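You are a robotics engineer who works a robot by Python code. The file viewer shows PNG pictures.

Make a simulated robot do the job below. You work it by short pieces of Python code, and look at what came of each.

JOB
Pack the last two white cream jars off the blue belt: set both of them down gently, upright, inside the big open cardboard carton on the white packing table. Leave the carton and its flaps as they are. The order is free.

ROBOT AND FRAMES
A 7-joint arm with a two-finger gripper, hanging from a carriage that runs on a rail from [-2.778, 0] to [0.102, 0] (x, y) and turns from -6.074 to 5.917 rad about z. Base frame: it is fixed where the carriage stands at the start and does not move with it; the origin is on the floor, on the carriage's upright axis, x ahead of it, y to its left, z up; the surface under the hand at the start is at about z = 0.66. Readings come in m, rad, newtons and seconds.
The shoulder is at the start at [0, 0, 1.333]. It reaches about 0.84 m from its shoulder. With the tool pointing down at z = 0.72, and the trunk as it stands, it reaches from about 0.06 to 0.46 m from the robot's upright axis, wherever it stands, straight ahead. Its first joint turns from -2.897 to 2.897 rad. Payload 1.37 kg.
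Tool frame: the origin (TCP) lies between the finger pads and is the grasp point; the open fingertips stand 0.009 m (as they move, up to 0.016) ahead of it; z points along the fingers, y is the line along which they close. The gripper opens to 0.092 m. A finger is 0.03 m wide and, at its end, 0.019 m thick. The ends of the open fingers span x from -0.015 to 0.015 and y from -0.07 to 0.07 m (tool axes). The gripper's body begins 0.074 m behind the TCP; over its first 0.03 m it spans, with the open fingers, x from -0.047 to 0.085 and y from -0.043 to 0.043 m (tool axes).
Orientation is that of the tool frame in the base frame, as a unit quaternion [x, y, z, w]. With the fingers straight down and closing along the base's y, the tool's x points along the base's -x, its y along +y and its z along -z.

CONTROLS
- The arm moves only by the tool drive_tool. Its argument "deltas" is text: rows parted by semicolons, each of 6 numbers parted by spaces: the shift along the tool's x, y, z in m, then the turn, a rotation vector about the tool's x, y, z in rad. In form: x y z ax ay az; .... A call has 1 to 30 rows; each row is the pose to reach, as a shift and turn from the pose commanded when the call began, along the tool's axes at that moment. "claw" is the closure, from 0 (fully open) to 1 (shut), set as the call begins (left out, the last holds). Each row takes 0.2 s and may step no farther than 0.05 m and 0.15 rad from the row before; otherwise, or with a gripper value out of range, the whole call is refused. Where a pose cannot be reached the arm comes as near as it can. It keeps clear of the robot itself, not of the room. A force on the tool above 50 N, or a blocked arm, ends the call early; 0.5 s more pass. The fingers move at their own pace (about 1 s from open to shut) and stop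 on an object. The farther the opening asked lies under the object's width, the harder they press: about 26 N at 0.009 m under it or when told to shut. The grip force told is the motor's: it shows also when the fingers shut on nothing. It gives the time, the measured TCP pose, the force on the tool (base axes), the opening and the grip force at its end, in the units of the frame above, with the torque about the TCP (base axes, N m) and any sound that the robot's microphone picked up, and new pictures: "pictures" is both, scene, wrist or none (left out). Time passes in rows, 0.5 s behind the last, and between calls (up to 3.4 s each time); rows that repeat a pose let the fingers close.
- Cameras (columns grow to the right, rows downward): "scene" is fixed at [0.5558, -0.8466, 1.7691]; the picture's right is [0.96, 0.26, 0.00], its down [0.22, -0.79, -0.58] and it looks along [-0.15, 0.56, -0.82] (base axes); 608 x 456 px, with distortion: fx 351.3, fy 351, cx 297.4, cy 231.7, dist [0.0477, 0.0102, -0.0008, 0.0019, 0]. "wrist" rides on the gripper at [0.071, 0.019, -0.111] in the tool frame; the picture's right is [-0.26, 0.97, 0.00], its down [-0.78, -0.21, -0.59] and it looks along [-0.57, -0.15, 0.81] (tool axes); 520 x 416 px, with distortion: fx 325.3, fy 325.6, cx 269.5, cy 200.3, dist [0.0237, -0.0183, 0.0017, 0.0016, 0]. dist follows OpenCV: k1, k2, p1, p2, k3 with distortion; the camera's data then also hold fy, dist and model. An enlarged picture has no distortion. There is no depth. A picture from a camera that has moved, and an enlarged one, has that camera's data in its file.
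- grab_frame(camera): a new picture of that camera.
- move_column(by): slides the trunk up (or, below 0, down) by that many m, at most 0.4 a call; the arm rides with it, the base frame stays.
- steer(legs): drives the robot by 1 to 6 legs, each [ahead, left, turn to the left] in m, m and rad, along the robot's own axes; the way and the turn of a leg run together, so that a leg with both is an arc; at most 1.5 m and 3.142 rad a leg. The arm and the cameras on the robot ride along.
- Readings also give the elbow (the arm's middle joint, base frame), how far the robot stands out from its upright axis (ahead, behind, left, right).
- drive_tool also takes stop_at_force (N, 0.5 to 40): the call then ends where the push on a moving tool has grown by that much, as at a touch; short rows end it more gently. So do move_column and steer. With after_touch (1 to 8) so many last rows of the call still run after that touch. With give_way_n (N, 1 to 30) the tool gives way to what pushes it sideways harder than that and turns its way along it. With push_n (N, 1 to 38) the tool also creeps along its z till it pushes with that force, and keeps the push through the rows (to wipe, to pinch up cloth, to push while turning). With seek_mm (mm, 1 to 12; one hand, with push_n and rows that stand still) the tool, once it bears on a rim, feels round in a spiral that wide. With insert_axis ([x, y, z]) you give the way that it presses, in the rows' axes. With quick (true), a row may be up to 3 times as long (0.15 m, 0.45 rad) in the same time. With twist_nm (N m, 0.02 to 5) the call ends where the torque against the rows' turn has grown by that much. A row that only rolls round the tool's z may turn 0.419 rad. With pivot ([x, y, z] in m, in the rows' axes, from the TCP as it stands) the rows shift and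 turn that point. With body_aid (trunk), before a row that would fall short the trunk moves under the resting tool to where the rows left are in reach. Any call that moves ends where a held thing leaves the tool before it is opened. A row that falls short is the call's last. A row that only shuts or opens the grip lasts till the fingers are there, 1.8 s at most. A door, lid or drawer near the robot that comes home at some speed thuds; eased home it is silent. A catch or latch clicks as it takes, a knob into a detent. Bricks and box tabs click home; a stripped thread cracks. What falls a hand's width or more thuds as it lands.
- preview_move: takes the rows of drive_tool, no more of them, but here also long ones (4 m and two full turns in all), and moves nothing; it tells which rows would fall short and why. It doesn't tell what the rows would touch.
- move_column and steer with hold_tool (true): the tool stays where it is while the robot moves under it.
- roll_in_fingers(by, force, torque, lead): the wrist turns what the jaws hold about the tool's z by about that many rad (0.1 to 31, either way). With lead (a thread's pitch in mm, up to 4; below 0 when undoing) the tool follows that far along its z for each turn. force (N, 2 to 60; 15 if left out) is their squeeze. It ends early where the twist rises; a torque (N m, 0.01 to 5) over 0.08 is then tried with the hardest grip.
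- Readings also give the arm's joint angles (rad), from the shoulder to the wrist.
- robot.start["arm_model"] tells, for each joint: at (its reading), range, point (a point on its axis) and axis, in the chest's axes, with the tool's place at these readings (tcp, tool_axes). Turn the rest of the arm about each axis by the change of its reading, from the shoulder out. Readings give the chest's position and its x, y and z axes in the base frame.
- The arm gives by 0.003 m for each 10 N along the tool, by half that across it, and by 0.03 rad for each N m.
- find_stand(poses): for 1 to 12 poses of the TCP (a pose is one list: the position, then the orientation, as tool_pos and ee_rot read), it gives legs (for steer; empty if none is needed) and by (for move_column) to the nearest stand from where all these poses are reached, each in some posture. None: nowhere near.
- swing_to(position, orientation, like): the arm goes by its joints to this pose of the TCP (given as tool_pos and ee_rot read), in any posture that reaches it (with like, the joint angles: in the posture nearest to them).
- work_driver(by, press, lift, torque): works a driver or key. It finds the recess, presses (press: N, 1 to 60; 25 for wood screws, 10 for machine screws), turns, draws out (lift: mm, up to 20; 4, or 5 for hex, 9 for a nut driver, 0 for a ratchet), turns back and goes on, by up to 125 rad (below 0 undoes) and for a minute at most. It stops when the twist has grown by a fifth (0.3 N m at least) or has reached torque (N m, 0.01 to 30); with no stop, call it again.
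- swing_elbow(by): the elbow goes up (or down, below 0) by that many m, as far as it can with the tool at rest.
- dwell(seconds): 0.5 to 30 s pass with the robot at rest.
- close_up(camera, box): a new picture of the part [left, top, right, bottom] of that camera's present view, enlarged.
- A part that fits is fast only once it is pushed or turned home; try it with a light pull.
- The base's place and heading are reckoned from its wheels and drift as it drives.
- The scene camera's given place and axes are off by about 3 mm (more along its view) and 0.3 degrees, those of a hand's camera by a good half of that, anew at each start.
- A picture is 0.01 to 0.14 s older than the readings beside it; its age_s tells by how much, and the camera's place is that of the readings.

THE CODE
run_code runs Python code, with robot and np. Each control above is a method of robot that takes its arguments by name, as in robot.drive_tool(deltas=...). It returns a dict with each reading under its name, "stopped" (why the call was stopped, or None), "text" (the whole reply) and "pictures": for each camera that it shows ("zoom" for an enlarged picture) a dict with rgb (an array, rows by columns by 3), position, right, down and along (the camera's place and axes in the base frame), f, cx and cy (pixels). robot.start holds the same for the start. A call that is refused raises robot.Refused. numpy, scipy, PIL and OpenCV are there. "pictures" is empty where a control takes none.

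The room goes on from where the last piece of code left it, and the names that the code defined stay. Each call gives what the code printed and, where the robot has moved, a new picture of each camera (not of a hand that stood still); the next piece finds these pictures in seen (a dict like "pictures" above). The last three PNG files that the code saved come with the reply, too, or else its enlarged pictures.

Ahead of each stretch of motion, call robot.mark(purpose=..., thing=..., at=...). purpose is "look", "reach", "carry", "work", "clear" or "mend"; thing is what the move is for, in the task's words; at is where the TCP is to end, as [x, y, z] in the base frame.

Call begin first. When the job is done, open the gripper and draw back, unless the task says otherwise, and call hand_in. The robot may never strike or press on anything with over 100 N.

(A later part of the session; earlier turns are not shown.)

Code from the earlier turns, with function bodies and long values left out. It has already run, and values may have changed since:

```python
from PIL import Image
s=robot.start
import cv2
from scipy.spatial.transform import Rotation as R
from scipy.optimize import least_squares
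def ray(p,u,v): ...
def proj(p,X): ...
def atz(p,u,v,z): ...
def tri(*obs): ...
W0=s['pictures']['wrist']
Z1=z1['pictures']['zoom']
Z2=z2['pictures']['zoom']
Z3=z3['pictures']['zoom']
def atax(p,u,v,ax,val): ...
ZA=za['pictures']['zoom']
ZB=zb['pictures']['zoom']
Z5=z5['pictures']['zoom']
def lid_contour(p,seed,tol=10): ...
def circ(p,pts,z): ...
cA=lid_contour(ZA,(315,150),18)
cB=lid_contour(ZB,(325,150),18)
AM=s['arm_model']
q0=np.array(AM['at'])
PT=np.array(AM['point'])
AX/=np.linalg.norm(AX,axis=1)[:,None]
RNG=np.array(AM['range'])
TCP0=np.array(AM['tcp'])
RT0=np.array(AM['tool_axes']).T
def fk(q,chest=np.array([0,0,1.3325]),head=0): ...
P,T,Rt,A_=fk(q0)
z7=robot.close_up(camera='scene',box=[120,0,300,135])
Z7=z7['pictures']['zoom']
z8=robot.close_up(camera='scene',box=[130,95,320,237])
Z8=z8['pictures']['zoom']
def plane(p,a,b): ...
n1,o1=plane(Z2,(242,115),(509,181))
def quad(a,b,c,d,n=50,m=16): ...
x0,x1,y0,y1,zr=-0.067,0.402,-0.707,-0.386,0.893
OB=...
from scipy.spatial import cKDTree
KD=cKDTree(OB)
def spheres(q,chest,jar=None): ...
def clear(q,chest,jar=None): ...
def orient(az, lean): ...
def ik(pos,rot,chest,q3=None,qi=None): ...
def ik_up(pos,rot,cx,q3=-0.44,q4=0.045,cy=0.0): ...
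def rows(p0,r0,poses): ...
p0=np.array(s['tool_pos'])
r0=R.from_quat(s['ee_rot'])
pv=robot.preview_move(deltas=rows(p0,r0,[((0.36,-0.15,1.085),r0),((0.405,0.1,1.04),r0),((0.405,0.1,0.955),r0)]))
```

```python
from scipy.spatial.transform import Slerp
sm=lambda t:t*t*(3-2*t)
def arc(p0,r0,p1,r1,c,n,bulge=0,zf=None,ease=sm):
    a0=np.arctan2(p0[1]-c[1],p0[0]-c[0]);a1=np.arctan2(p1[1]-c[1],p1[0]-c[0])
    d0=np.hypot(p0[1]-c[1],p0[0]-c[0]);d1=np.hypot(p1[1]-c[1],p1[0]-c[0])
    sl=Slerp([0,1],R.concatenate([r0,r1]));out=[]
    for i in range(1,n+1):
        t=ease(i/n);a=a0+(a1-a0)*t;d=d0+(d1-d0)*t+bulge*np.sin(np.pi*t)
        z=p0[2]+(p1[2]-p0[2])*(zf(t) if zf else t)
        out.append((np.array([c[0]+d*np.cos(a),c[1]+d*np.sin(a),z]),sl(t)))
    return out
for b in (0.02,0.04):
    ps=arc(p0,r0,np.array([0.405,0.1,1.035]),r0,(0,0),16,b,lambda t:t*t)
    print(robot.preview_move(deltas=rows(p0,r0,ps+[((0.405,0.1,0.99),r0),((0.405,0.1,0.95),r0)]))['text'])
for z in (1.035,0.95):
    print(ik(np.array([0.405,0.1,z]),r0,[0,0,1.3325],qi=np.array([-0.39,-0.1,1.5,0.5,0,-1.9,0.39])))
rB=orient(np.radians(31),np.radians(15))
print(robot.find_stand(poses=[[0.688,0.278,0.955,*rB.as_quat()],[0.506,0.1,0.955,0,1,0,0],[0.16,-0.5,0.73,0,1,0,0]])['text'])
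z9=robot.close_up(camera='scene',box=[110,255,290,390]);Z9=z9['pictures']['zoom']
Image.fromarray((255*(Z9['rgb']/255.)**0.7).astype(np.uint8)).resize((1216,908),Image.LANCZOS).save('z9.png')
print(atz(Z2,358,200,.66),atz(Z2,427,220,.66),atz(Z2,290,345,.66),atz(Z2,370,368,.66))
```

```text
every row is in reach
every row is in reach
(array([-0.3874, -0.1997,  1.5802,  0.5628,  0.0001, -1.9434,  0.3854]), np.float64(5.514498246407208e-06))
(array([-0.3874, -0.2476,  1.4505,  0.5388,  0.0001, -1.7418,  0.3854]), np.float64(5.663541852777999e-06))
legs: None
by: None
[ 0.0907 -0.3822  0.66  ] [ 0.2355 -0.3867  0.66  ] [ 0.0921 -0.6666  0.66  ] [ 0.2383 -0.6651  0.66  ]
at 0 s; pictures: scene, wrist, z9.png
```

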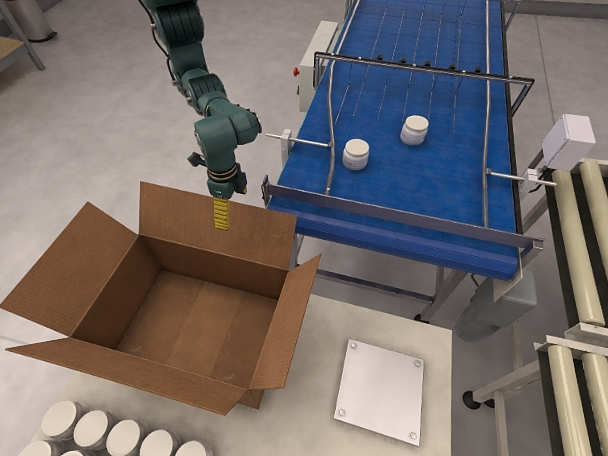

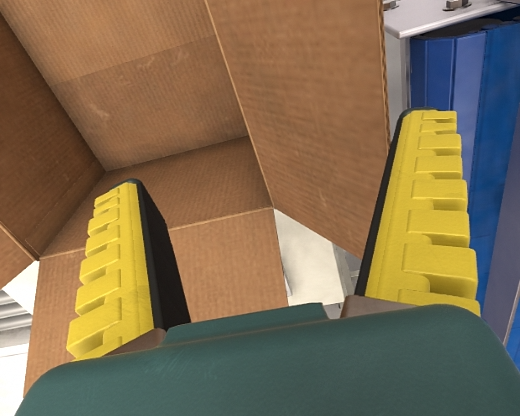

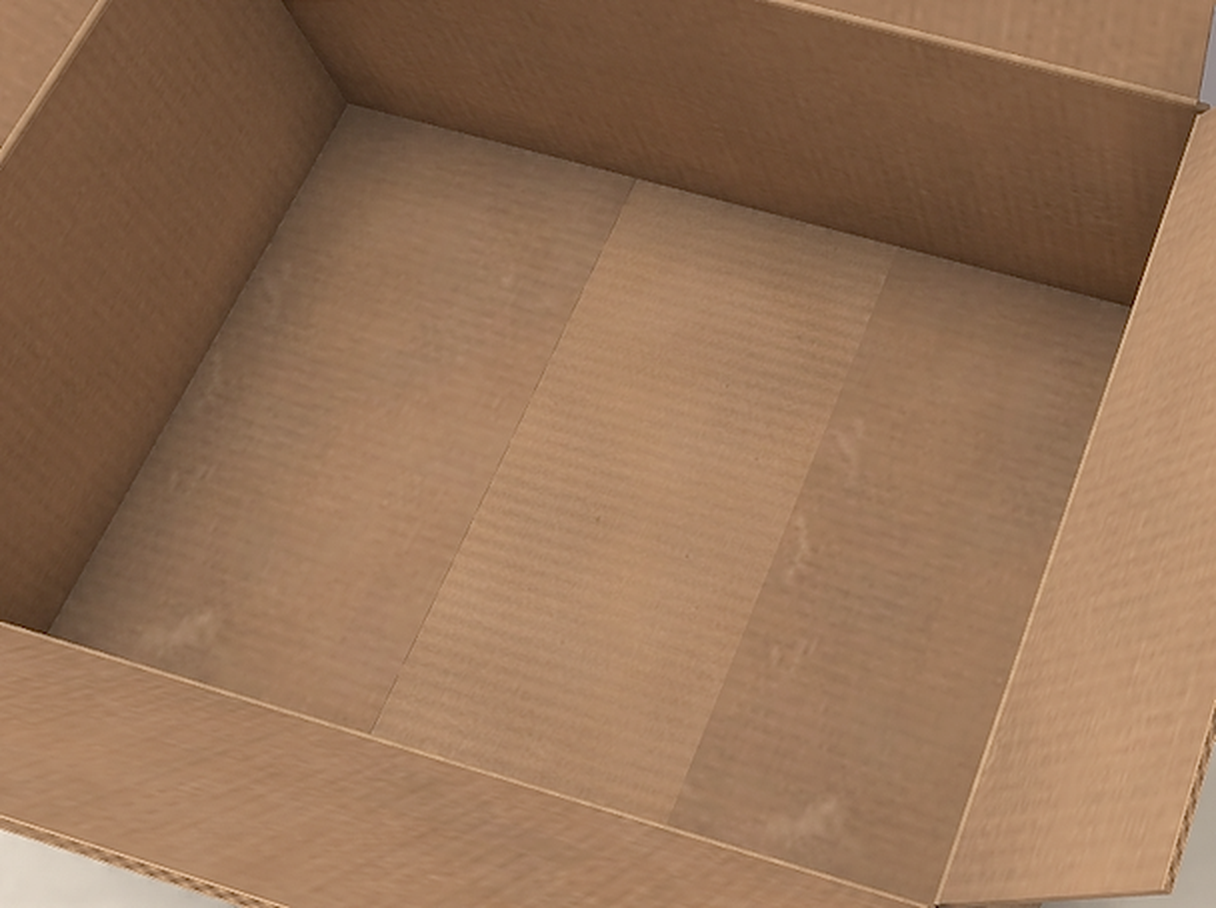

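```python
for lean in (12,15,18,22,26,30,40):
    rB=orient(np.radians(31),np.radians(lean))
    print(lean,robot.find_stand(poses=[[0.688,0.278,0.955,*rB.as_quat()]])['text'].replace('\n',' '),ik_up(np.array([0.688,0.278,0.955]),rB,0.1))
print(robot.find_stand(poses=[[0.16,-0.5,0.73,0,1,0,0]])['text'])
```

```text
12 legs: None by: None (array([-0.5354,  1.8768, -0.44  ,  0.045 , -0.0001, -1.2621, -0.0054]), np.float64(1.172635327151774), np.float64(0.005329669236774904))
15 legs: None by: None (array([-0.534 ,  1.7511, -0.44  ,  0.045 ,  0.0021, -1.0943, -0.0077]), np.float64(1.2451111404992057), np.float64(1.856662056563012e-13))
18 legs: [[0.0984, 0.0, 0.0]] by: -0.1 (array([-0.5339,  1.6454, -0.44  ,  0.045 ,  0.0028, -0.9363, -0.0084]), np.float64(1.3036490569805368), np.float64(2.802997820905641e-12))
22 legs: [[0.0984, 0.0, 0.0]] by: -0.1 (array([-0.5337,  1.5555, -0.44  ,  0.045 ,  0.004 , -0.7766, -0.0096]), np.float64(1.3497651921263625), np.float64(5.134853553832625e-09))
26 legs: [[0.0984, 0.0, 0.0]] by: -0.1 (array([-0.5335,  1.4872, -0.44  ,  0.045 ,  0.0057, -0.6385, -0.0112]), np.float64(1.3816236945563887), np.float64(1.3800086530447083e-10))
30 legs: [[0.0984, 0.0, 0.0]] by: -0.2 (array([-0.5333,  1.4306, -0.44  ,  0.045 ,  0.008 , -0.5121, -0.0135]), np.float64(1.4051488716476), np.float64(9.819213520687328e-12))
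40 legs: [[0.0984, 0.0, 0.0]] by: -0.2 (array([-0.5328,  1.3213, -0.44  ,  0.045 ,  0.0236, -0.2283, -0.0291]), np.float64(1.4405740155242235), np.float64(8.234086903012318e-11))
legs: [[0.0984, 0.0, 0.0]]
by: -0.3
at 0 s; pictures: scene, wrist
```

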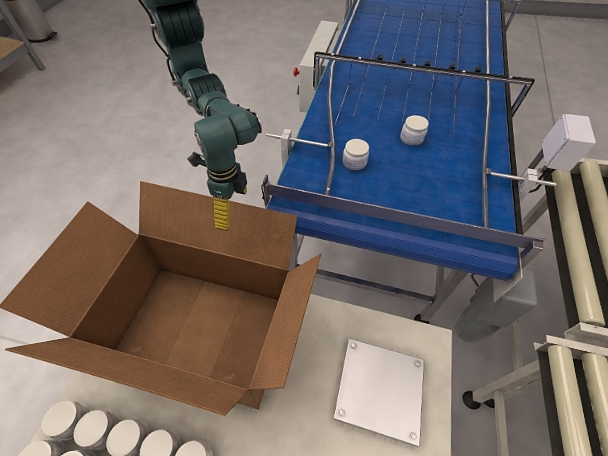

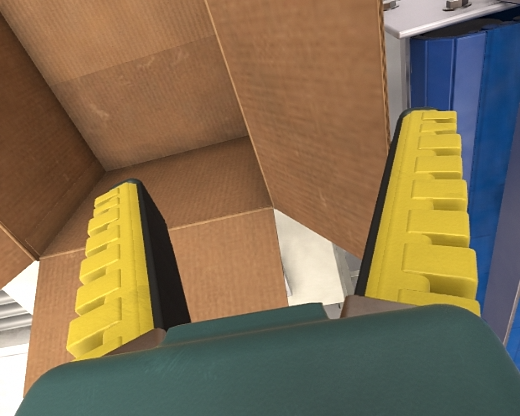

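```python
robot.mark(purpose='reach',thing='near white cream jar on the blue belt',at=[0.506,0.095,0.955])
a=robot.steer(legs=[[0.0984,0,0]]);print(a['text'])
p=np.array(a['tool_pos']);r=R.from_quat(a['ee_rot']);C=np.array(a['chest position'])
rA=orient(0,0)
ps=arc(p,r,np.array([0.506,0.095,1.035]),rA,C,16,0.03,lambda t:t**3)
pv=robot.preview_move(deltas=rows(p,r,ps));print(pv['text'])
if a['stopped'] is None and 'every row' in pv['text']:
    b=robot.drive_tool(deltas=rows(p,r,ps),claw=0);print(b['text'])
```

```text
time_s: 1.0
tool_pos: [0.3465, -0.3529, 1.0848]
ee_rot: [-0.001, 1.0, 0.0, 0.0]
force: [1.0, -0.1, -0.2]
torque: [-0.02, 0.11, -0.01]
gripper_width: 0.0915
gripper_force: 0.1
joint angles: [0.822, -0.061, 1.649, 0.422, -0.002, -2.011, -0.824]
elbow: [0.1986, -0.1074, 1.2176]
trunk travel left (down, up): [-0.372, 0.288]
robot x, y, heading: [0.1002, -0.0013, -0.002]
stands out: [0.341, 0.094, 0.094, 0.423]
chest position: [0.1022, -0.0003, 1.3327]
chest axes: [[1.0, 0.0, 0.0017], [0.0, 1.0, 0.0], [-0.0017, 0.0, 1.0]]
every row is in reach
Traceback (most recent call last):
  File "code10", line 9, in <module>
    b=robot.drive_tool(deltas=rows(p,r,ps),claw=0);print(b['text'])
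Refused: row 8 steps farther than a row can; nothing moved
at 1 s; pictures: scene, wrist
```

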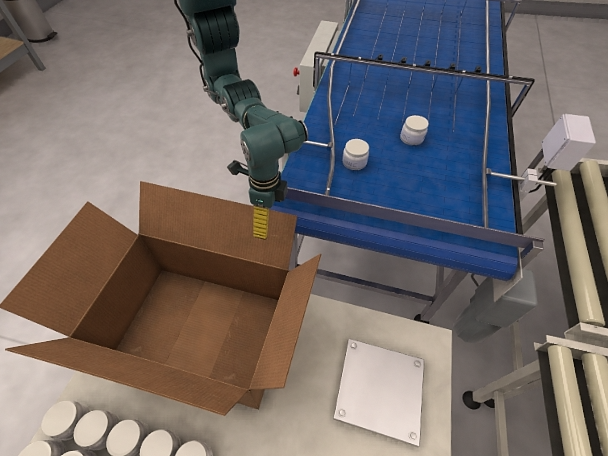

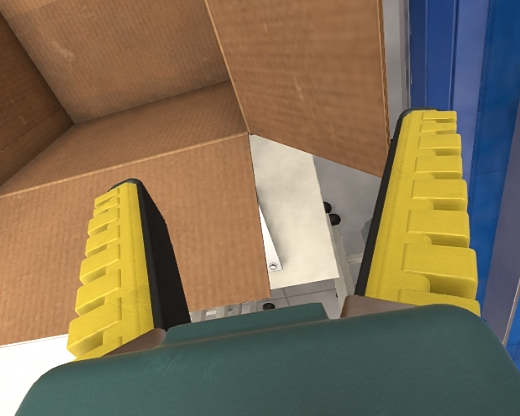

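```python
W1=seen['wrist']
ps=arc(p,r,np.array([0.506,0.095,1.035]),rA,C,18,0.03,lambda t:t**3)
b=robot.drive_tool(deltas=rows(p,r,ps),claw=0);print(b['text'])
print('rim ++',tri((W1,249,133),(W0,273,207)),'floor',tri((W1,74,123),(W0,105,170)))
```

```text
time_s: 5.0
tool_pos: [0.5042, 0.0951, 1.0342]
ee_rot: [-0.001, 1.0, 0.0, 0.0]
force: [0.4, 0.2, 0.3]
torque: [0.02, -0.01, -0.03]
gripper_width: 0.0915
gripper_force: 0.1
joint angles: [-0.377, -0.201, 1.587, 0.55, -0.002, -1.936, 0.377]
elbow: [0.2181, 0.0472, 1.1868]
joints allow a turn about the tool's z of: [2.618, -3.316]
trunk travel left (down, up): [-0.372, 0.288]
robot x, y, heading: [0.0992, 0.0004, 0.001]
stands out: [0.454, 0.1, 0.198, 0.13]
chest position: [0.0989, 0.0008, 1.3325]
chest axes: [[1.0, 0.0, 0.0001], [0.0, 1.0, 0.0], [-0.0001, 0.0, 1.0]]
rim ++ (array([ 0.415 , -0.3935,  0.8664]), [0.0005, 0.0005]) floor (array([ 0.4135, -0.7436,  0.6244]), [0.0004, 0.0004])
at 5 s; pictures: scene, wrist
```

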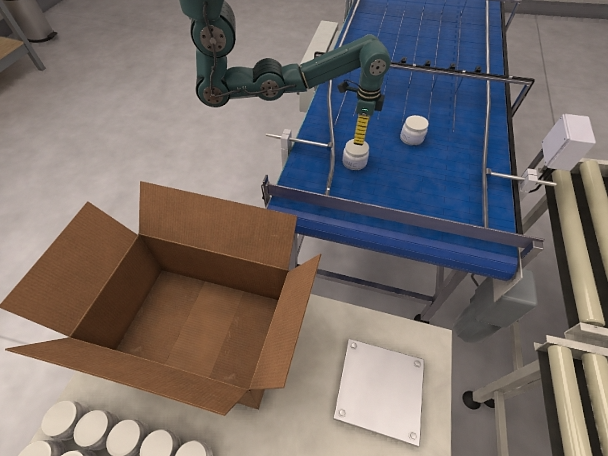

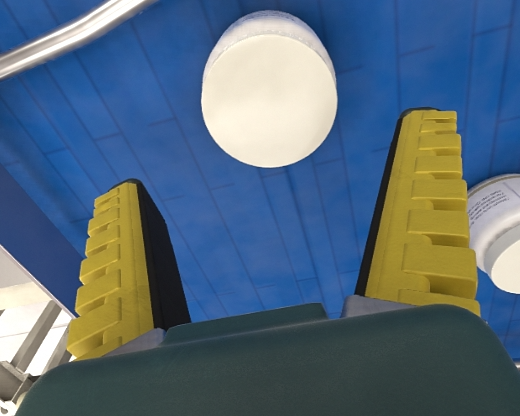

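```python
W2=seen['wrist']
cW=lid_contour(W2,(270,100),22)
im=W2['rgb'].copy()
for u,v in cW.astype(int): im[v,u]=(255,0,0)
Image.fromarray(im[:200,150:400]).resize((1000,800),Image.NEAREST).save('w2.png')
print(W2['position'])
for z in (0.94,0.95,0.96,0.97,0.98):
    print(z,circ(W2,cW[::3],z),circ(ZA,cA[::4],z)[0],circ(ZB,cB[::4],z)[0])
z10=robot.close_up(camera='scene',box=[240,20,410,148]);Z10=z10['pictures']['zoom']
q=np.array(b['joint angles']);P,T,Rt,A_=fk(q,b['chest position']);print(T,b['tool_pos'])
im=cv2.resize(Z10['rgb'],None,fx=2,fy=2,interpolation=cv2.INTER_CUBIC);im=(255*(im/255.)**0.7).astype(np.uint8)
for k,(pp,rr) in spheres(q,b['chest position']).items():
    if k in('fore','mid'):
        for x in pp[::3]:
            uv=proj(Z10,x)[0]*2;cv2.circle(im,(int(uv[0]),int(uv[1])),int(2*rr*Z10['f']/((x-Z10['position'])@Z10['along'])),(255,0,0),1);cv2.circle(im,(int(uv[0]),int(uv[1])),2,(255,255,0),-1)
for x in (T+Rt@[0,-0.046,0.009],T+Rt@[0,0.046,0.009],T+Rt@[0,-0.065,0.009]):
    uv=proj(Z10,x)[0]*2;cv2.circle(im,(int(uv[0]),int(uv[1])),2,(255,0,0),-1)
Image.fromarray(im).save('z10.png')
```

```text
[0.4342 0.1153 1.1419]
0.94 (array([0.5044, 0.0944, 0.0422]), np.float64(0.0019214798199476105)) [0.5044 0.1218 0.0395] [0.6917 0.3059 0.0395]
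0.95 (array([0.501 , 0.0954, 0.0401]), np.float64(0.0018244218140795797)) [0.5051 0.1101 0.039 ] [0.6901 0.292  0.039 ]
0.96 (array([0.4975, 0.0964, 0.0381]), np.float64(0.0017273864169140036)) [0.5057 0.0984 0.0386] [0.6884 0.2781 0.0385]
0.97 (array([0.494 , 0.0975, 0.036 ]), np.float64(0.0016303812823027033)) [0.5063 0.0867 0.0381] [0.6868 0.2642 0.038 ]
0.98 (array([0.4905, 0.0985, 0.0339]), np.float64(0.001533411558773127)) [0.5069 0.075  0.0376] [0.6851 0.2503 0.0376]
[0.5053 0.0963 1.034 ] [0.5042, 0.0951, 1.0342]
at 5 s; pictures: w2.png, z10.png
```

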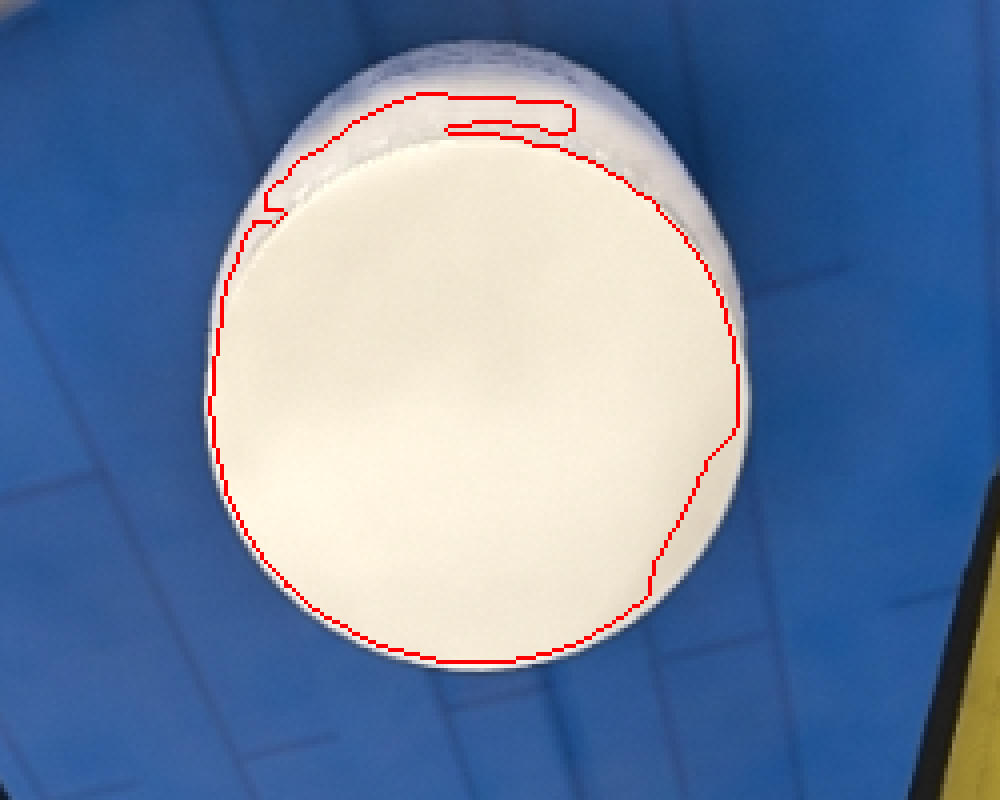

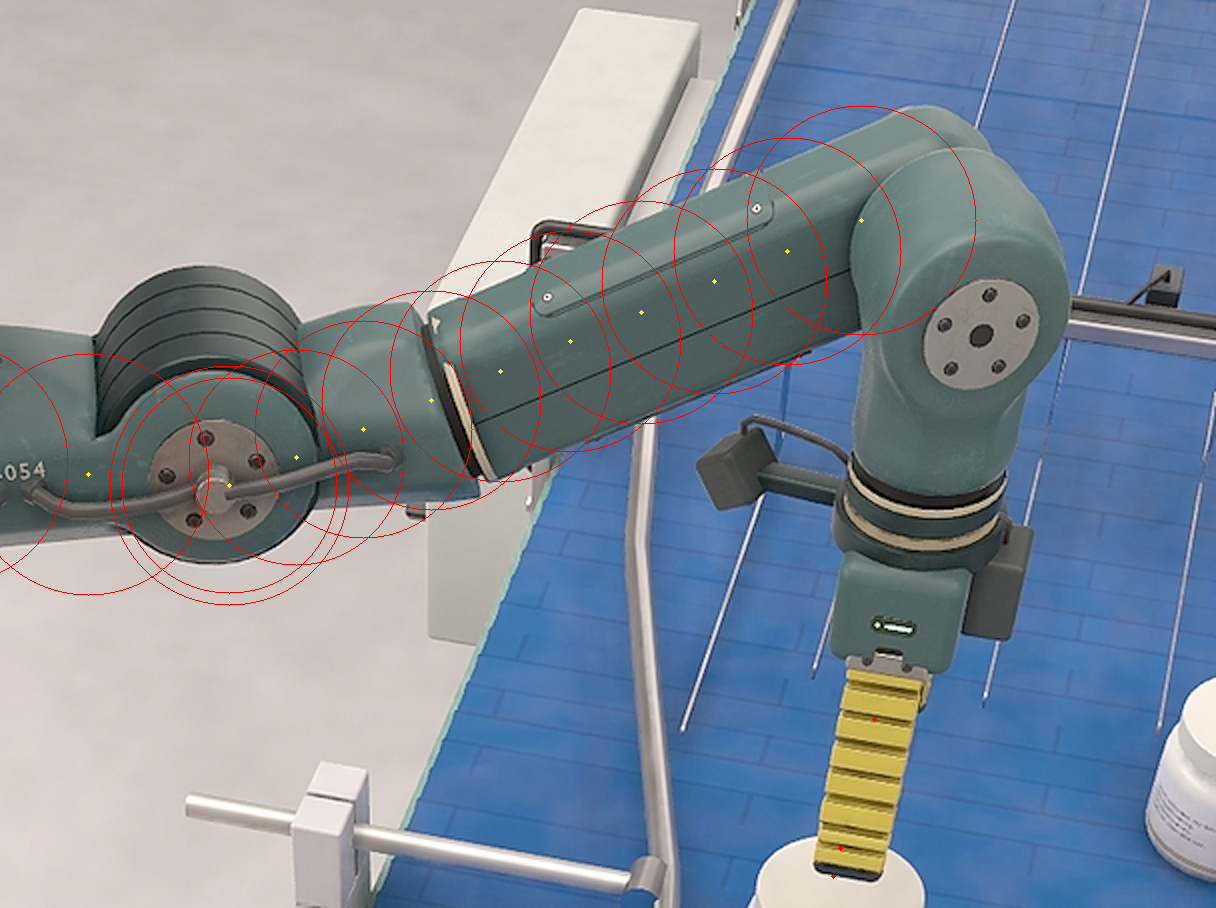

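```python
pts=np.array([(206,400),(217,490),(260,580),(340,642),(480,671),(600,648),(700,565),(748,440),(745,350),(700,250),(620,178),(480,138),(380,155),(290,215),(228,300)])/4+[150,0]-0.5
for z in (0.95,0.955,0.96,0.965): print(z,circ(W2,pts,z))
# jar profile from the scene zoom: front edge heights, with the lid top at 0.958
cA0=circ(ZA,cA[::4],0.958)[0];print(cA0)
im=cv2.resize(ZA['rgb'],None,fx=2,fy=2,interpolation=cv2.INTER_CUBIC)
th=np.linspace(0,2*np.pi,120)
for dz,rr,col in ((0,0.0392,(255,0,0)),(0.015,0.0392,(0,160,0)),(0.028,0.0438,(255,0,255)),(0.072,0.0438,(255,160,0)),(0.076,0.040,(255,0,0))):
    uv=proj(ZA,np.c_[cA0[0]+rr*np.cos(th),cA0[1]+rr*np.sin(th),np.full(120,0.958-dz)])*2+0.5
    for u,v in uv: cv2.circle(im,(int(u),int(v)),1,col,-1)
Image.fromarray(im).save('za.png')
zw=robot.close_up(camera='wrist',box=[400,150,520,330]);ZW=zw['pictures']['zoom'];print(ZW['position'])
Image.fromarray(ZW['rgb']).save('zw.png')
```

```text
0.95 (array([0.5038, 0.0958, 0.0412]), np.float64(0.00040783584421533496))
0.955 (array([0.502 , 0.0963, 0.0401]), np.float64(0.00039712359120551487))
0.96 (array([0.5002, 0.0968, 0.039 ]), np.float64(0.0003864141857338987))
0.965 (array([0.4984, 0.0973, 0.038 ]), np.float64(0.00037570778883664593))
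[0.5056 0.1007 0.0387]
[0.4342 0.1153 1.1419]
at 5 s; pictures: za.png, zw.png
```

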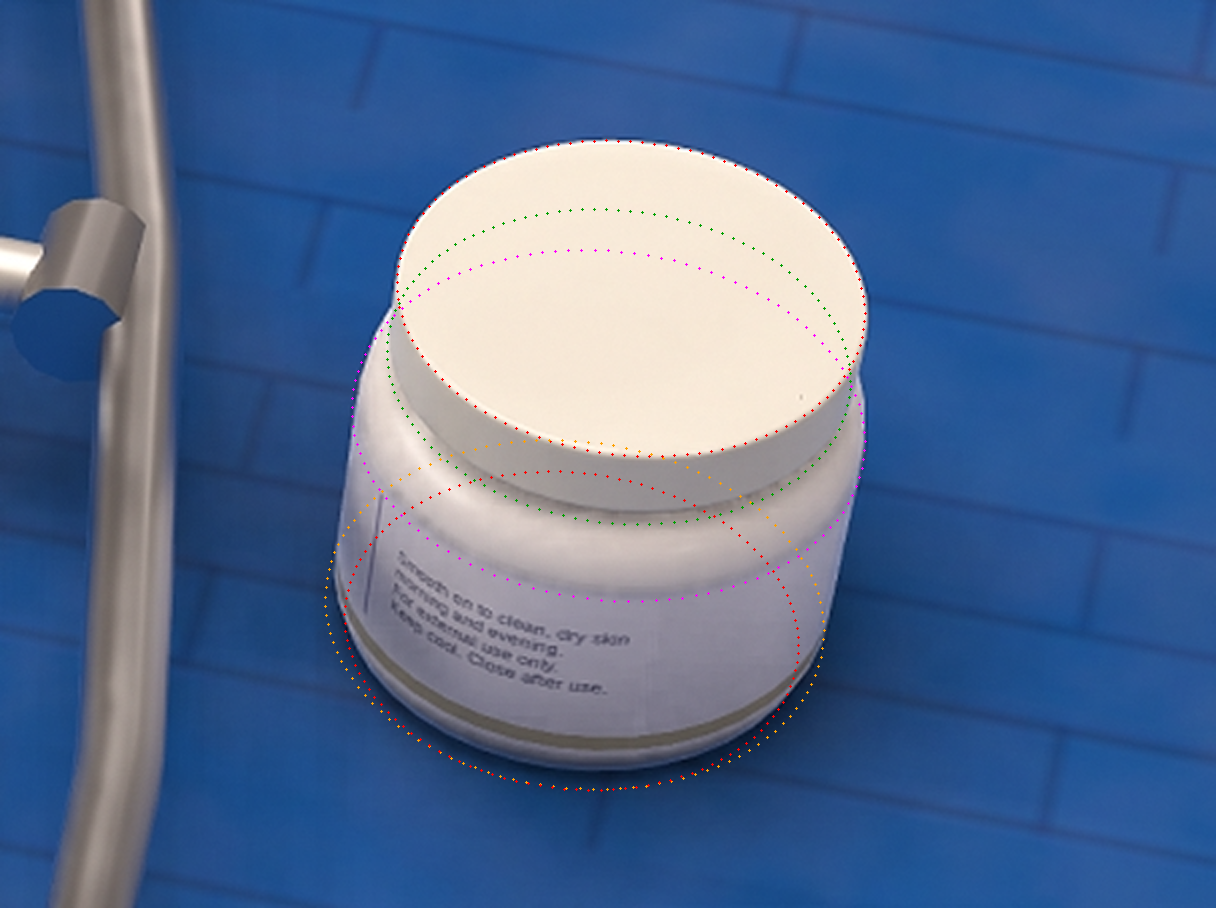

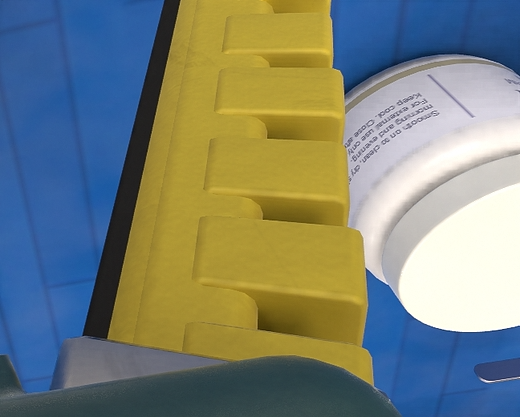

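```python
print('rod',tri((ZW,478,372),(Z5,416,224)))
def line(d,r,n,ease=sm):
    d=np.array(d,float)
    return rows(np.zeros(3),r,[(d*ease(i/n),r) for i in range(1,n+1)])
robot.mark(purpose='reach',thing='near white cream jar on the blue belt',at=[0.5,0.096,0.96])
c=robot.drive_tool(deltas=line([-0.005,0.0005,-0.0735],rA,6),pictures='wrist');print(c['text'])
W3=c['pictures']['wrist'];print(W3['position'])
zz=robot.close_up(camera='scene',box=[316,112,396,177]);Image.fromarray(zz['pictures']['zoom']['rgb']).save('zz.png')
Image.fromarray(W3['rgb']).resize((1040,832),Image.LANCZOS).save('w.png')
```

```text
rod (array([0.826 , 0.3149, 0.9145]), [0.0034, 0.0034])
time_s: 6.6
tool_pos: [0.4996, 0.0959, 0.9611]
ee_rot: [-0.001, 1.0, 0.0, -0.001]
force: [0.0, -0.1, 0.1]
torque: [-0.01, 0.01, -0.01]
gripper_width: 0.0915
gripper_force: 0.0
joint angles: [-0.382, -0.278, 1.485, 0.562, 0.0, -1.77, 0.382]
elbow: [0.2058, 0.041, 1.1618]
joints allow a turn about the tool's z of: [2.618, -3.316]
trunk travel left (down, up): [-0.372, 0.288]
robot x, y, heading: [0.0992, 0.0004, 0.001]
stands out: [0.448, 0.116, 0.197, 0.13]
chest position: [0.0989, 0.0008, 1.3325]
chest axes: [[1.0, 0.0, 0.0], [0.0, 1.0, 0.0], [0.0, 0.0, 1.0]]
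[0.4284 0.1153 1.07  ]
at 7 s; pictures: scene, wrist, zz.png, w.png
```

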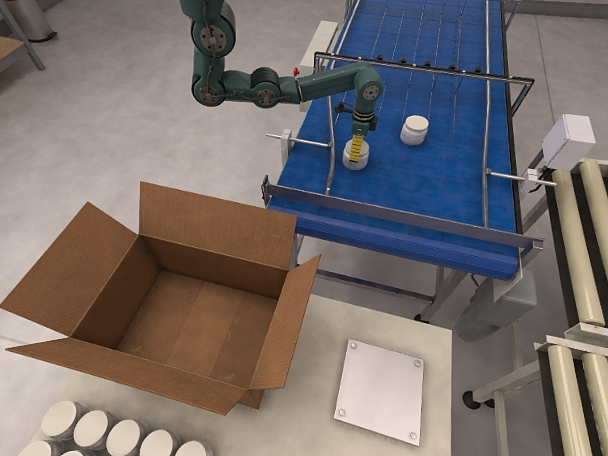

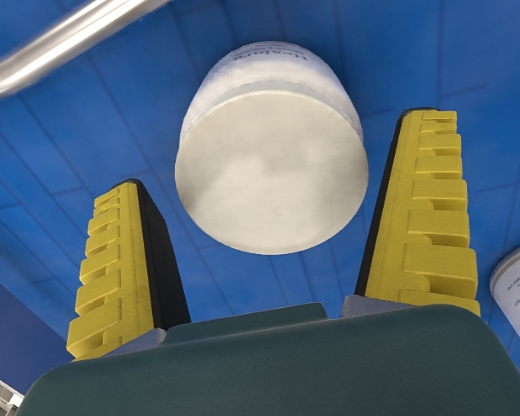

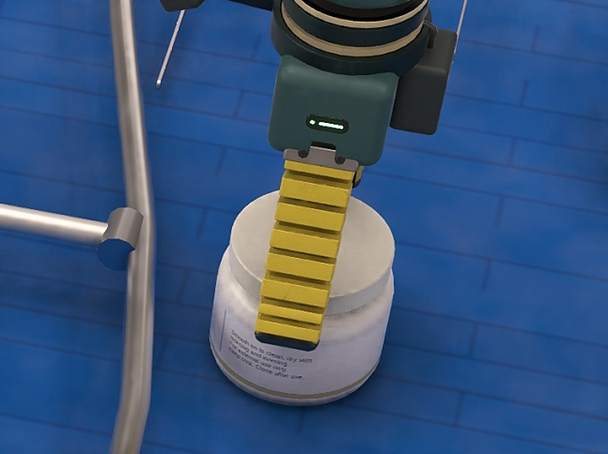

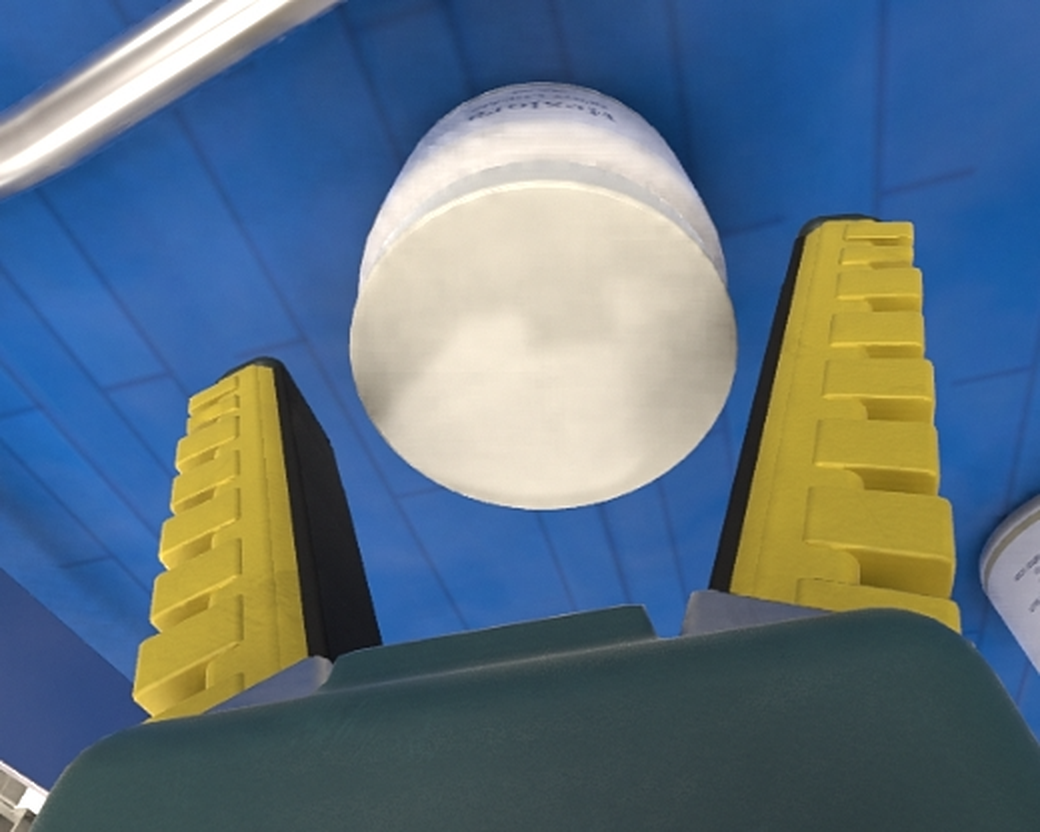

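```python
pts3=np.array([(349,340),(362,405),(410,463),(480,500),(550,510),(630,492),(700,440),(737,360),(725,290),(680,228),(610,192),(540,181),(460,196),(400,238),(362,290)])/2-0.5
for z in (0.952,0.956,0.96,0.964): print(z,circ(W3,pts3,z), circ(W2,pts,z-0.0016)[0])
Tc=W3['position']+[0.071,-0.019,-0.111];print(Tc)
for uv in ((800,238),(283,365)):
    print(atax(W3,uv[0]/2-.5,uv[1]/2-.5,0,Tc[0]-0.015)-Tc)
print(atax(W3,330/2-.5,440/2-.5,0,Tc[0]+0.015)-Tc)
```

```text
0.952 (array([0.5039, 0.0955, 0.0414]), np.float64(0.00020400108945019577)) [0.5037 0.0958 0.0411]
0.956 (array([0.5014, 0.0961, 0.04  ]), np.float64(0.00019708434587088064)) [0.5022 0.0962 0.0402]
0.96 (array([0.4988, 0.0968, 0.0386]), np.float64(0.0001901677783614791)) [0.5008 0.0966 0.0394]
0.964 (array([0.4963, 0.0975, 0.0371]), np.float64(0.0001832513845493771)) [0.4993 0.097  0.0385]
[0.4994 0.0963 0.959 ]
[-0.015   0.0523 -0.0018]
[-0.015  -0.0508 -0.0014]
[ 0.015  -0.0587 -0.0151]
at 7 s; pictures: none, as the robot has not moved
```

```python
d=robot.drive_tool(deltas='0 0 0.003 0 0 0; 0 0 0.003 0 0 0; 0 0 0.003 0 0 0',claw=0.4);print(d['text'])
zz=robot.close_up(camera='scene',box=[316,112,396,177]);Image.fromarray(zz['pictures']['zoom']['rgb']).save('zz.png')
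```

```text
time_s: 7.8
tool_pos: [0.4991, 0.0961, 0.9581]
ee_rot: [-0.001, 1.0, 0.0, -0.001]
force: [0.3, -0.5, 0.0]
mean force: [0.32, 0.02, -0.27]
torque: [0.02, 0.02, 0.01]
gripper_width: 0.0771
gripper_force: 24.4
joint angles: [-0.382, -0.274, 1.478, 0.559, 0.0, -1.765, 0.382]
elbow: [0.207, 0.0437, 1.1601]
joints allow a turn about the tool's z of: [2.618, -3.316]
trunk travel left (down, up): [-0.372, 0.288]
robot x, y, heading: [0.0992, 0.0004, 0.001]
stands out: [0.448, 0.116, 0.197, 0.13]
chest position: [0.0989, 0.0008, 1.3325]
chest axes: [[1.0, 0.0, 0.0], [0.0, 1.0, 0.0], [0.0, 0.0, 1.0]]
at 8 s; pictures: scene, wrist, zz.png
```

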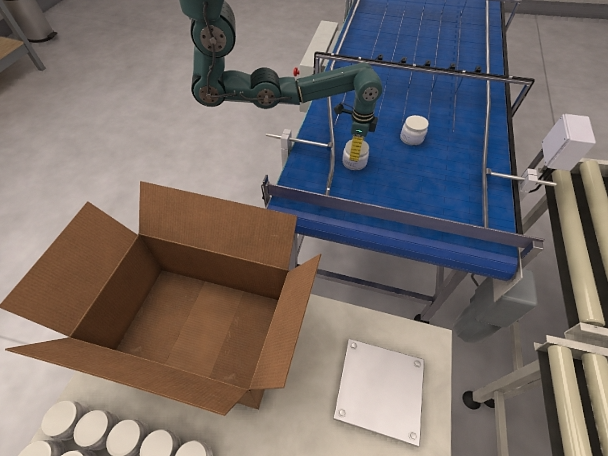

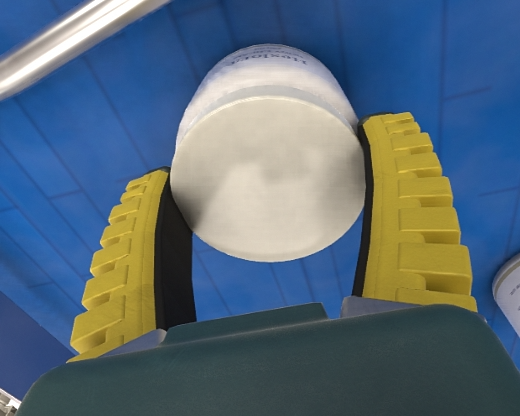

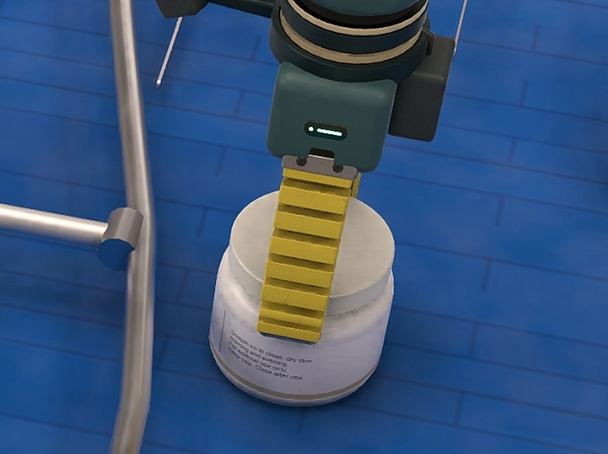

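```python
qg=np.array(d['joint angles'])
PA=np.array([0.16,-0.505,0.727])
qP,zcP,e=ik_up(PA,rA,0.099);print(qP,zcP,clear(qP,[0.099,0,zcP],1))
def simpath(qa,qb,ch,jar=1,n=16):
    Ts=[fk(qa+(qb-qa)*t,ch)[1] for t in np.linspace(0,1,n)]
    u=(Ts[-1]-Ts[0]);u/=np.linalg.norm(u)
    for t,T in zip(np.linspace(0,1,n),Ts):
        c=clear(qa+(qb-qa)*t,ch,jar);v=T-Ts[0]
        print(round(t,2),T,'dev',round(np.linalg.norm(v-u*(v@u)),3),min(c,key=c.get),min(c.values()))
for up in (0.22,0.28):
    print(up);simpath(qg,qP,[0.099,0,1.3325+up])
```

```text
[ 1.3315  1.3209 -0.44    0.045   0.0001 -0.9259 -1.3315] 1.2638263605430846 {'up': 0.185, 'mid': 0.052, 'fore': 0.018, 'wrist': 0.069, 'hand': 0.069, 'cam': 0.069, 'f1': 0.041, 'f2': 0.124, 'jar': 0.061}
0.22
0.0 [0.5001 0.096  1.1775] dev 0.0 f2 0.353
0.07 [0.5243 0.054  1.1541] dev 0.045 f2 0.315
0.13 [0.5431 0.0076 1.1325] dev 0.087 f2 0.277
0.2 [ 0.5559 -0.0425  1.1126] dev 0.124 jar 0.237
0.27 [ 0.5618 -0.0953  1.0947] dev 0.156 jar 0.195
0.33 [ 0.5602 -0.1498  1.0786] dev 0.182 jar 0.153
0.4 [ 0.5507 -0.2047  1.0644] dev 0.2 jar 0.113
0.47 [ 0.5331 -0.2587  1.0521] dev 0.211 f2 0.065
0.53 [ 0.5075 -0.3105  1.0417] dev 0.213 f2 0.009
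0.6 [ 0.4741 -0.3585  1.0331] dev 0.207 jar -0.03
0.67 [ 0.4336 -0.4016  1.0263] dev 0.192 jar -0.03
0.73 [ 0.3868 -0.4385  1.0212] dev 0.168 jar 0.006
0.8 [ 0.3347 -0.4681  1.0177] dev 0.136 jar 0.048
0.87 [ 0.2785 -0.4894  1.0157] dev 0.097 jar 0.077
0.93 [ 0.2198 -0.5018  1.0151] dev 0.051 jar 0.087
1.0 [ 0.16   -0.505   1.0157] dev 0.0 jar 0.09
0.28
0.0 [0.5001 0.096  1.2375] dev 0.0 jar 0.377
0.07 [0.5243 0.054  1.2141] dev 0.045 jar 0.337
0.13 [0.5431 0.0076 1.1925] dev 0.087 jar 0.296
0.2 [ 0.5559 -0.0425  1.1726] dev 0.124 jar 0.253
0.27 [ 0.5618 -0.0953  1.1547] dev 0.156 jar 0.21
0.33 [ 0.5602 -0.1498  1.1386] dev 0.182 jar 0.167
0.4 [ 0.5507 -0.2047  1.1244] dev 0.2 jar 0.124
0.47 [ 0.5331 -0.2587  1.1121] dev 0.211 jar 0.086
0.53 [ 0.5075 -0.3105  1.1017] dev 0.213 jar 0.03
0.6 [ 0.4741 -0.3585  1.0931] dev 0.207 jar -0.013
0.67 [ 0.4336 -0.4016  1.0863] dev 0.192 jar 0.003
0.73 [ 0.3868 -0.4385  1.0812] dev 0.168 jar 0.039
0.8 [ 0.3347 -0.4681  1.0777] dev 0.136 jar 0.081
0.87 [ 0.2785 -0.4894  1.0757] dev 0.097 jar 0.113
0.93 [ 0.2198 -0.5018  1.0751] dev 0.051 jar 0.122
1.0 [ 0.16   -0.505   1.0757] dev 0.0 jar 0.125
at 8 s; pictures: none, as the robot has not moved
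```

```python
robot.mark(purpose='carry',thing='first white cream jar into the carton',at=PA.tolist())
e1=robot.move_column(by=0.27);print(e1['text'])
ch=np.array(e1['chest position'])
PM=np.array([0.099+0.47*np.cos(-0.9),0.47*np.sin(-0.9),1.17])
qm,er=ik(PM,rA,ch,qi=qg+[1.1,0,0,0,0,0,-1.1]);print(PM,qm,er)
simpath(qm,qP,ch,n=11)
```

```text
time_s: 9.8
tool_pos: [0.4983, 0.0958, 0.9737]
ee_rot: [-0.001, 1.0, 0.0, 0.0]
force: [-0.1, 0.8, -2.7]
torque: [0.02, 0.01, 0.02]
gripper_width: 0.0771
gripper_force: 24.2
joint angles: [-0.382, -0.272, 1.506, 0.569, 0.0, -1.803, 0.382]
elbow: [0.2064, 0.0473, 1.1647]
out of reach, approached as far as the arm can: row 1
trunk travel left (down, up): [-0.372, 0.288]
robot x, y, heading: [0.0992, 0.0004, 0.001]
stands out: [0.448, 0.115, 0.197, 0.131]
chest position: [0.0988, 0.0008, 1.3325]
chest axes: [[1.0, 0.0, -0.0001], [0.0, 1.0, 0.0], [0.0001, 0.0, 1.0]]
[ 0.3912 -0.3682  1.17  ] [ 0.7706  0.3973  1.6056  0.0349 -0.0052 -2.0071 -0.7729] 0.011993340349198222
0.0 [ 0.393  -0.3705  1.1631] dev 0.0 jar 0.073
0.1 [ 0.3933 -0.4097  1.1232] dev 0.035 jar 0.057
0.2 [ 0.3863 -0.4455  1.0825] dev 0.063 jar 0.04
0.3 [ 0.3726 -0.4768  1.0417] dev 0.083 jar 0.029
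0.4 [ 0.3528 -0.5026  1.0013] dev 0.096 jar 0.024
0.5 [ 0.3277 -0.522   0.9618] dev 0.1 jar 0.024
0.6 [ 0.2983 -0.5342  0.9237] dev 0.095 jar 0.046
0.7 [ 0.2656 -0.5388  0.8875] dev 0.083 f1 0.075
0.8 [ 0.2308 -0.5354  0.8539] dev 0.062 f1 0.071
0.9 [ 0.1952 -0.5239  0.8231] dev 0.035 f1 0.06
1.0 [ 0.1598 -0.5042  0.7957] dev 0.0 f1 0.04
at 10 s; pictures: scene, wrist
```

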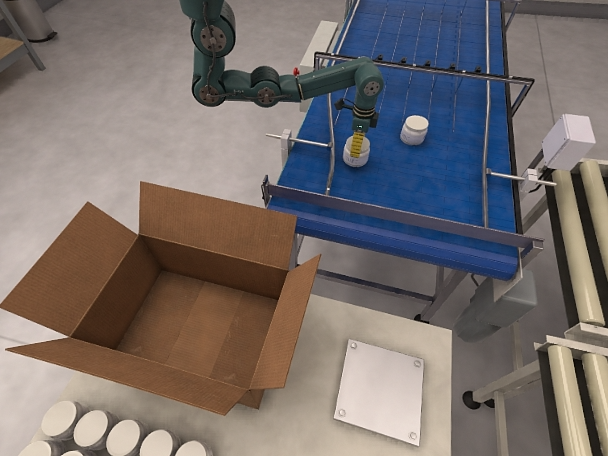

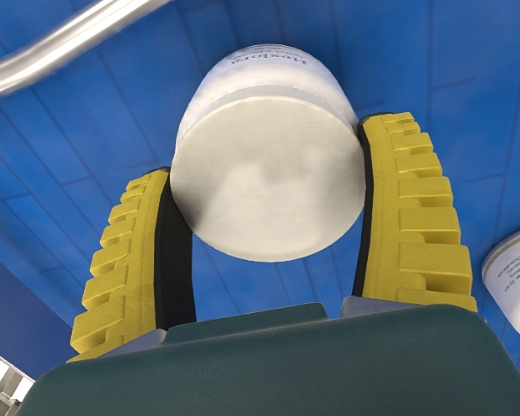

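```python
print({k:v for k,v in e1.items() if k not in('pictures','text')})
for dz in (0.02,0.05,0.1,0.15,0.25):
    print(dz,robot.preview_move(deltas=f'0 0 {-dz} 0 0 0')['text'])
print(robot.preview_move(deltas='0 0 0 0 0 0')['text'])
print(robot.find_stand(poses=[[0.499,0.096,1.2,0,1,0,0]])['text'])
print(robot.find_stand(poses=[[0.499,0.096,1.3,0,1,0,0]])['text'])
```

```text
{'stopped': None, 'time_s': 9.8, 'tool_pos': [0.4983, 0.0958, 0.9737], 'ee_rot': [-0.001, 1.0, 0.0, 0.0], 'force': [-0.1, 0.8, -2.7], 'torque': [0.02, 0.01, 0.02], 'gripper_width': 0.0771, 'gripper_force': 24.2, 'joint angles': [-0.382, -0.272, 1.506, 0.569, 0.0, -1.803, 0.382], 'elbow': [0.2064, 0.0473, 1.1647], 'out of reach, approached as far as the arm can': 'row 1', 'trunk travel left (down, up)': [-0.372, 0.288], 'robot x, y, heading': [0.0992, 0.0004, 0.001], 'stands out': [0.448, 0.115, 0.197, 0.131], 'chest position': [0.0988, 0.0008, 1.3325], 'chest axes': [[1.0, 0.0, -0.0001], [0.0, 1.0, 0.0], [0.0001, 0.0, 1.0]]}
0.02 every row is in reach
0.05 every row is in reach
0.1 would fall short: row 1 (row 1: joint 3, 6 at its end (1 is at the shoulder); short by 0.005 m and 0.0 rad; the last pose is in reach with the trunk moved by 0.05 m; with body_aid the robot looks for a place from which the rows are in reach)
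0.15 would fall short: row 1 (row 1: joint 3, 6 at its end (1 is at the shoulder); short by 0.055 m and 0.0 rad; the last pose is in reach with the trunk moved by 0.1 m; with body_aid the robot looks for a place from which the rows are in reach)
0.25 would fall short: row 1 (row 1: joint 3, 6 at its end (1 is at the shoulder); short by 0.155 m and 0.0 rad; the last pose is in reach with the trunk moved by 0.2 m; with body_aid the robot looks for a place from which the rows are in reach)
every row is in reach
legs: []
by: 0.2
legs: [[-0.0748, 0.0, 0.0]]
by: 0.2
at 10 s; pictures: scene, wrist
```

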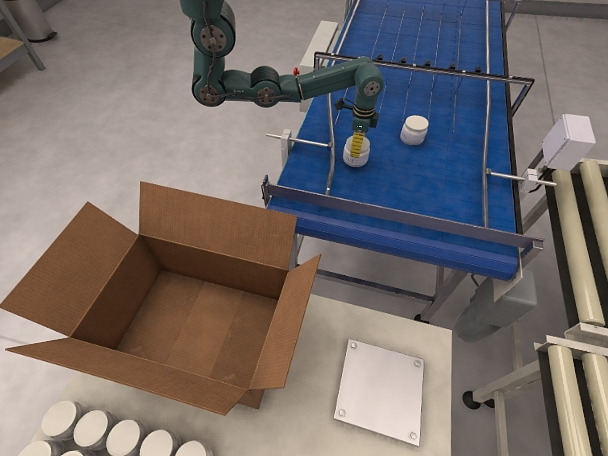

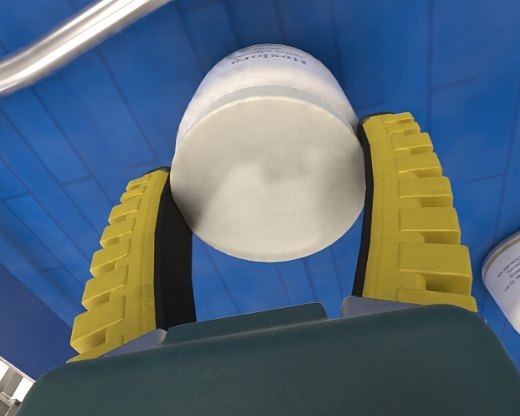

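```python
e2=robot.move_column(by=0.2);print(e2['text'])
```

```text
time_s: 12.9
tool_pos: [0.4993, 0.0963, 1.1732]
ee_rot: [-0.001, 1.0, 0.0, -0.001]
force: [-0.3, -0.1, -2.5]
torque: [0.01, 0.03, 0.01]
gripper_width: 0.0771
gripper_force: 23.9
joint angles: [-0.382, -0.274, 1.522, 0.553, 0.0, -1.803, 0.382]
elbow: [0.2052, 0.0451, 1.3626]
trunk travel left (down, up): [-0.572, 0.088]
robot x, y, heading: [0.0992, 0.0004, 0.001]
stands out: [0.448, 0.114, 0.197, 0.13]
chest position: [0.0987, -0.0006, 1.5286]
chest axes: [[1.0, 0.0, -0.0001], [0.0, 1.0, 0.0], [0.0001, 0.0, 1.0]]
at 13 s; pictures: scene, wrist
```

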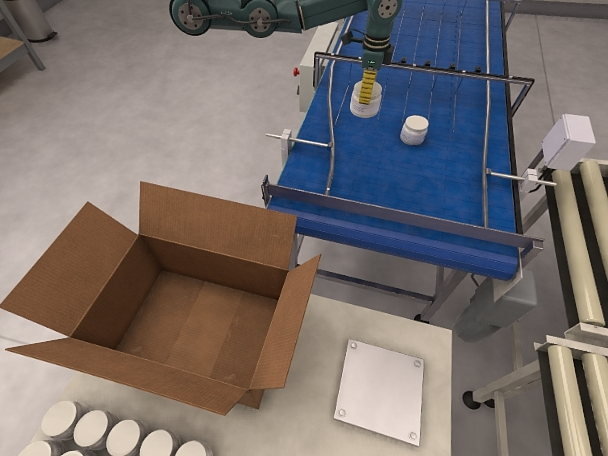

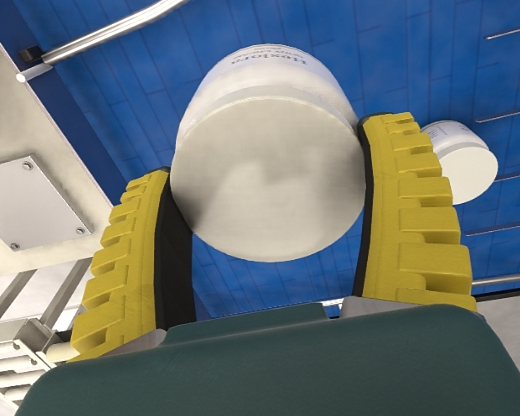

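```python
W4=seen['wrist']
zw=robot.close_up(camera='wrist',box=[400,100,520,220]);ZW2=zw['pictures']['zoom'];Image.fromarray(ZW2['rgb']).save('zw.png')
print('rods',tri((W4,476,121),(Z1,390,123)),tri((W4,486,39),(Z1,268,103)),tri((W4,466,235),(Z5,416,224)))
ch=np.array([0.099,0,1.5325]);q2_=np.array(e2['joint angles'])
for azm,rm,zm in ((-0.95,0.47,1.135),(-1.05,0.47,1.13)):
    PM=np.array([0.099+rm*np.cos(azm),rm*np.sin(azm),zm])
    qm,er=ik(PM,rA,ch,qi=q2_+[1.1,0,0,0,0,0,-1.1]);print(PM,qm,er)
    simpath(qm,qP,ch,n=11)
p=np.array([0.499,0.096,1.1737])
ps=arc(p,rA,PM,rA,ch,20)
print(robot.preview_move(deltas=rows(p,rA,ps))['text'],[round(KD.query(x-[0,0,.035])[0]-.058,3) for x,_ in ps])
```

```text
rods (array([0.6412, 0.3102, 0.9164]), [0.0031, 0.0031]) (array([0.5504, 0.3116, 0.9158]), [0.0028, 0.0028]) (array([0.8243, 0.3106, 0.9191]), [0.0025, 0.0025])
[ 0.3724 -0.3823  1.135 ] [ 0.8211  0.0868  1.1975  0.3763  0.0001 -1.6607 -0.8211] 2.2490215278593176e-05
0.0 [ 0.3724 -0.3823  1.135 ] dev 0.0 jar 0.061
0.1 [ 0.3635 -0.4088  1.1099] dev 0.022 jar 0.068
0.2 [ 0.3511 -0.4334  1.0874] dev 0.039 jar 0.072
0.3 [ 0.3355 -0.4557  1.0673] dev 0.052 jar 0.074
0.4 [ 0.3167 -0.4751  1.0499] dev 0.059 jar 0.08
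0.5 [ 0.2951 -0.4911  1.035 ] dev 0.062 jar 0.09
0.6 [ 0.2711 -0.5031  1.0226] dev 0.059 jar 0.092
0.7 [ 0.245  -0.5108  1.0126] dev 0.052 jar 0.093
0.8 [ 0.2174 -0.5139  1.0049] dev 0.039 jar 0.091
0.9 [ 0.1889 -0.512   0.9993] dev 0.022 jar 0.087
1.0 [ 0.16   -0.505   0.9957] dev 0.0 jar 0.079
[ 0.3329 -0.4077  1.13  ] [ 0.9211  0.0883  1.1864  0.374   0.0001 -1.6488 -0.921 ] 2.3553997214483484e-05
0.0 [ 0.3329 -0.4077  1.13  ] dev 0.0 jar 0.079
0.1 [ 0.3255 -0.4306  1.1055] dev 0.019 jar 0.083
0.2 [ 0.3154 -0.4518  1.0835] dev 0.035 jar 0.087
0.3 [ 0.3027 -0.4706  1.064 ] dev 0.046 jar 0.091
0.4 [ 0.2875 -0.4867  1.0471] dev 0.053 jar 0.094
0.5 [ 0.27   -0.4996  1.0327] dev 0.055 jar 0.096
0.6 [ 0.2505 -0.5089  1.0208] dev 0.053 jar 0.096
0.7 [ 0.2294 -0.5144  1.0113] dev 0.046 jar 0.095
0.8 [ 0.207  -0.5157  1.004 ] dev 0.035 jar 0.092
0.9 [ 0.1837 -0.5126  0.9989] dev 0.019 jar 0.087
1.0 [ 0.16   -0.505   0.9957] dev 0.0 jar 0.079
every row is in reach [0.352, 0.342, 0.328, 0.308, 0.284, 0.256, 0.225, 0.191, 0.156, 0.12, 0.086, 0.057, 0.036, 0.03, 0.037, 0.05, 0.062, 0.071, 0.077, 0.079]
at 13 s; pictures: scene, wrist, zw.png
```

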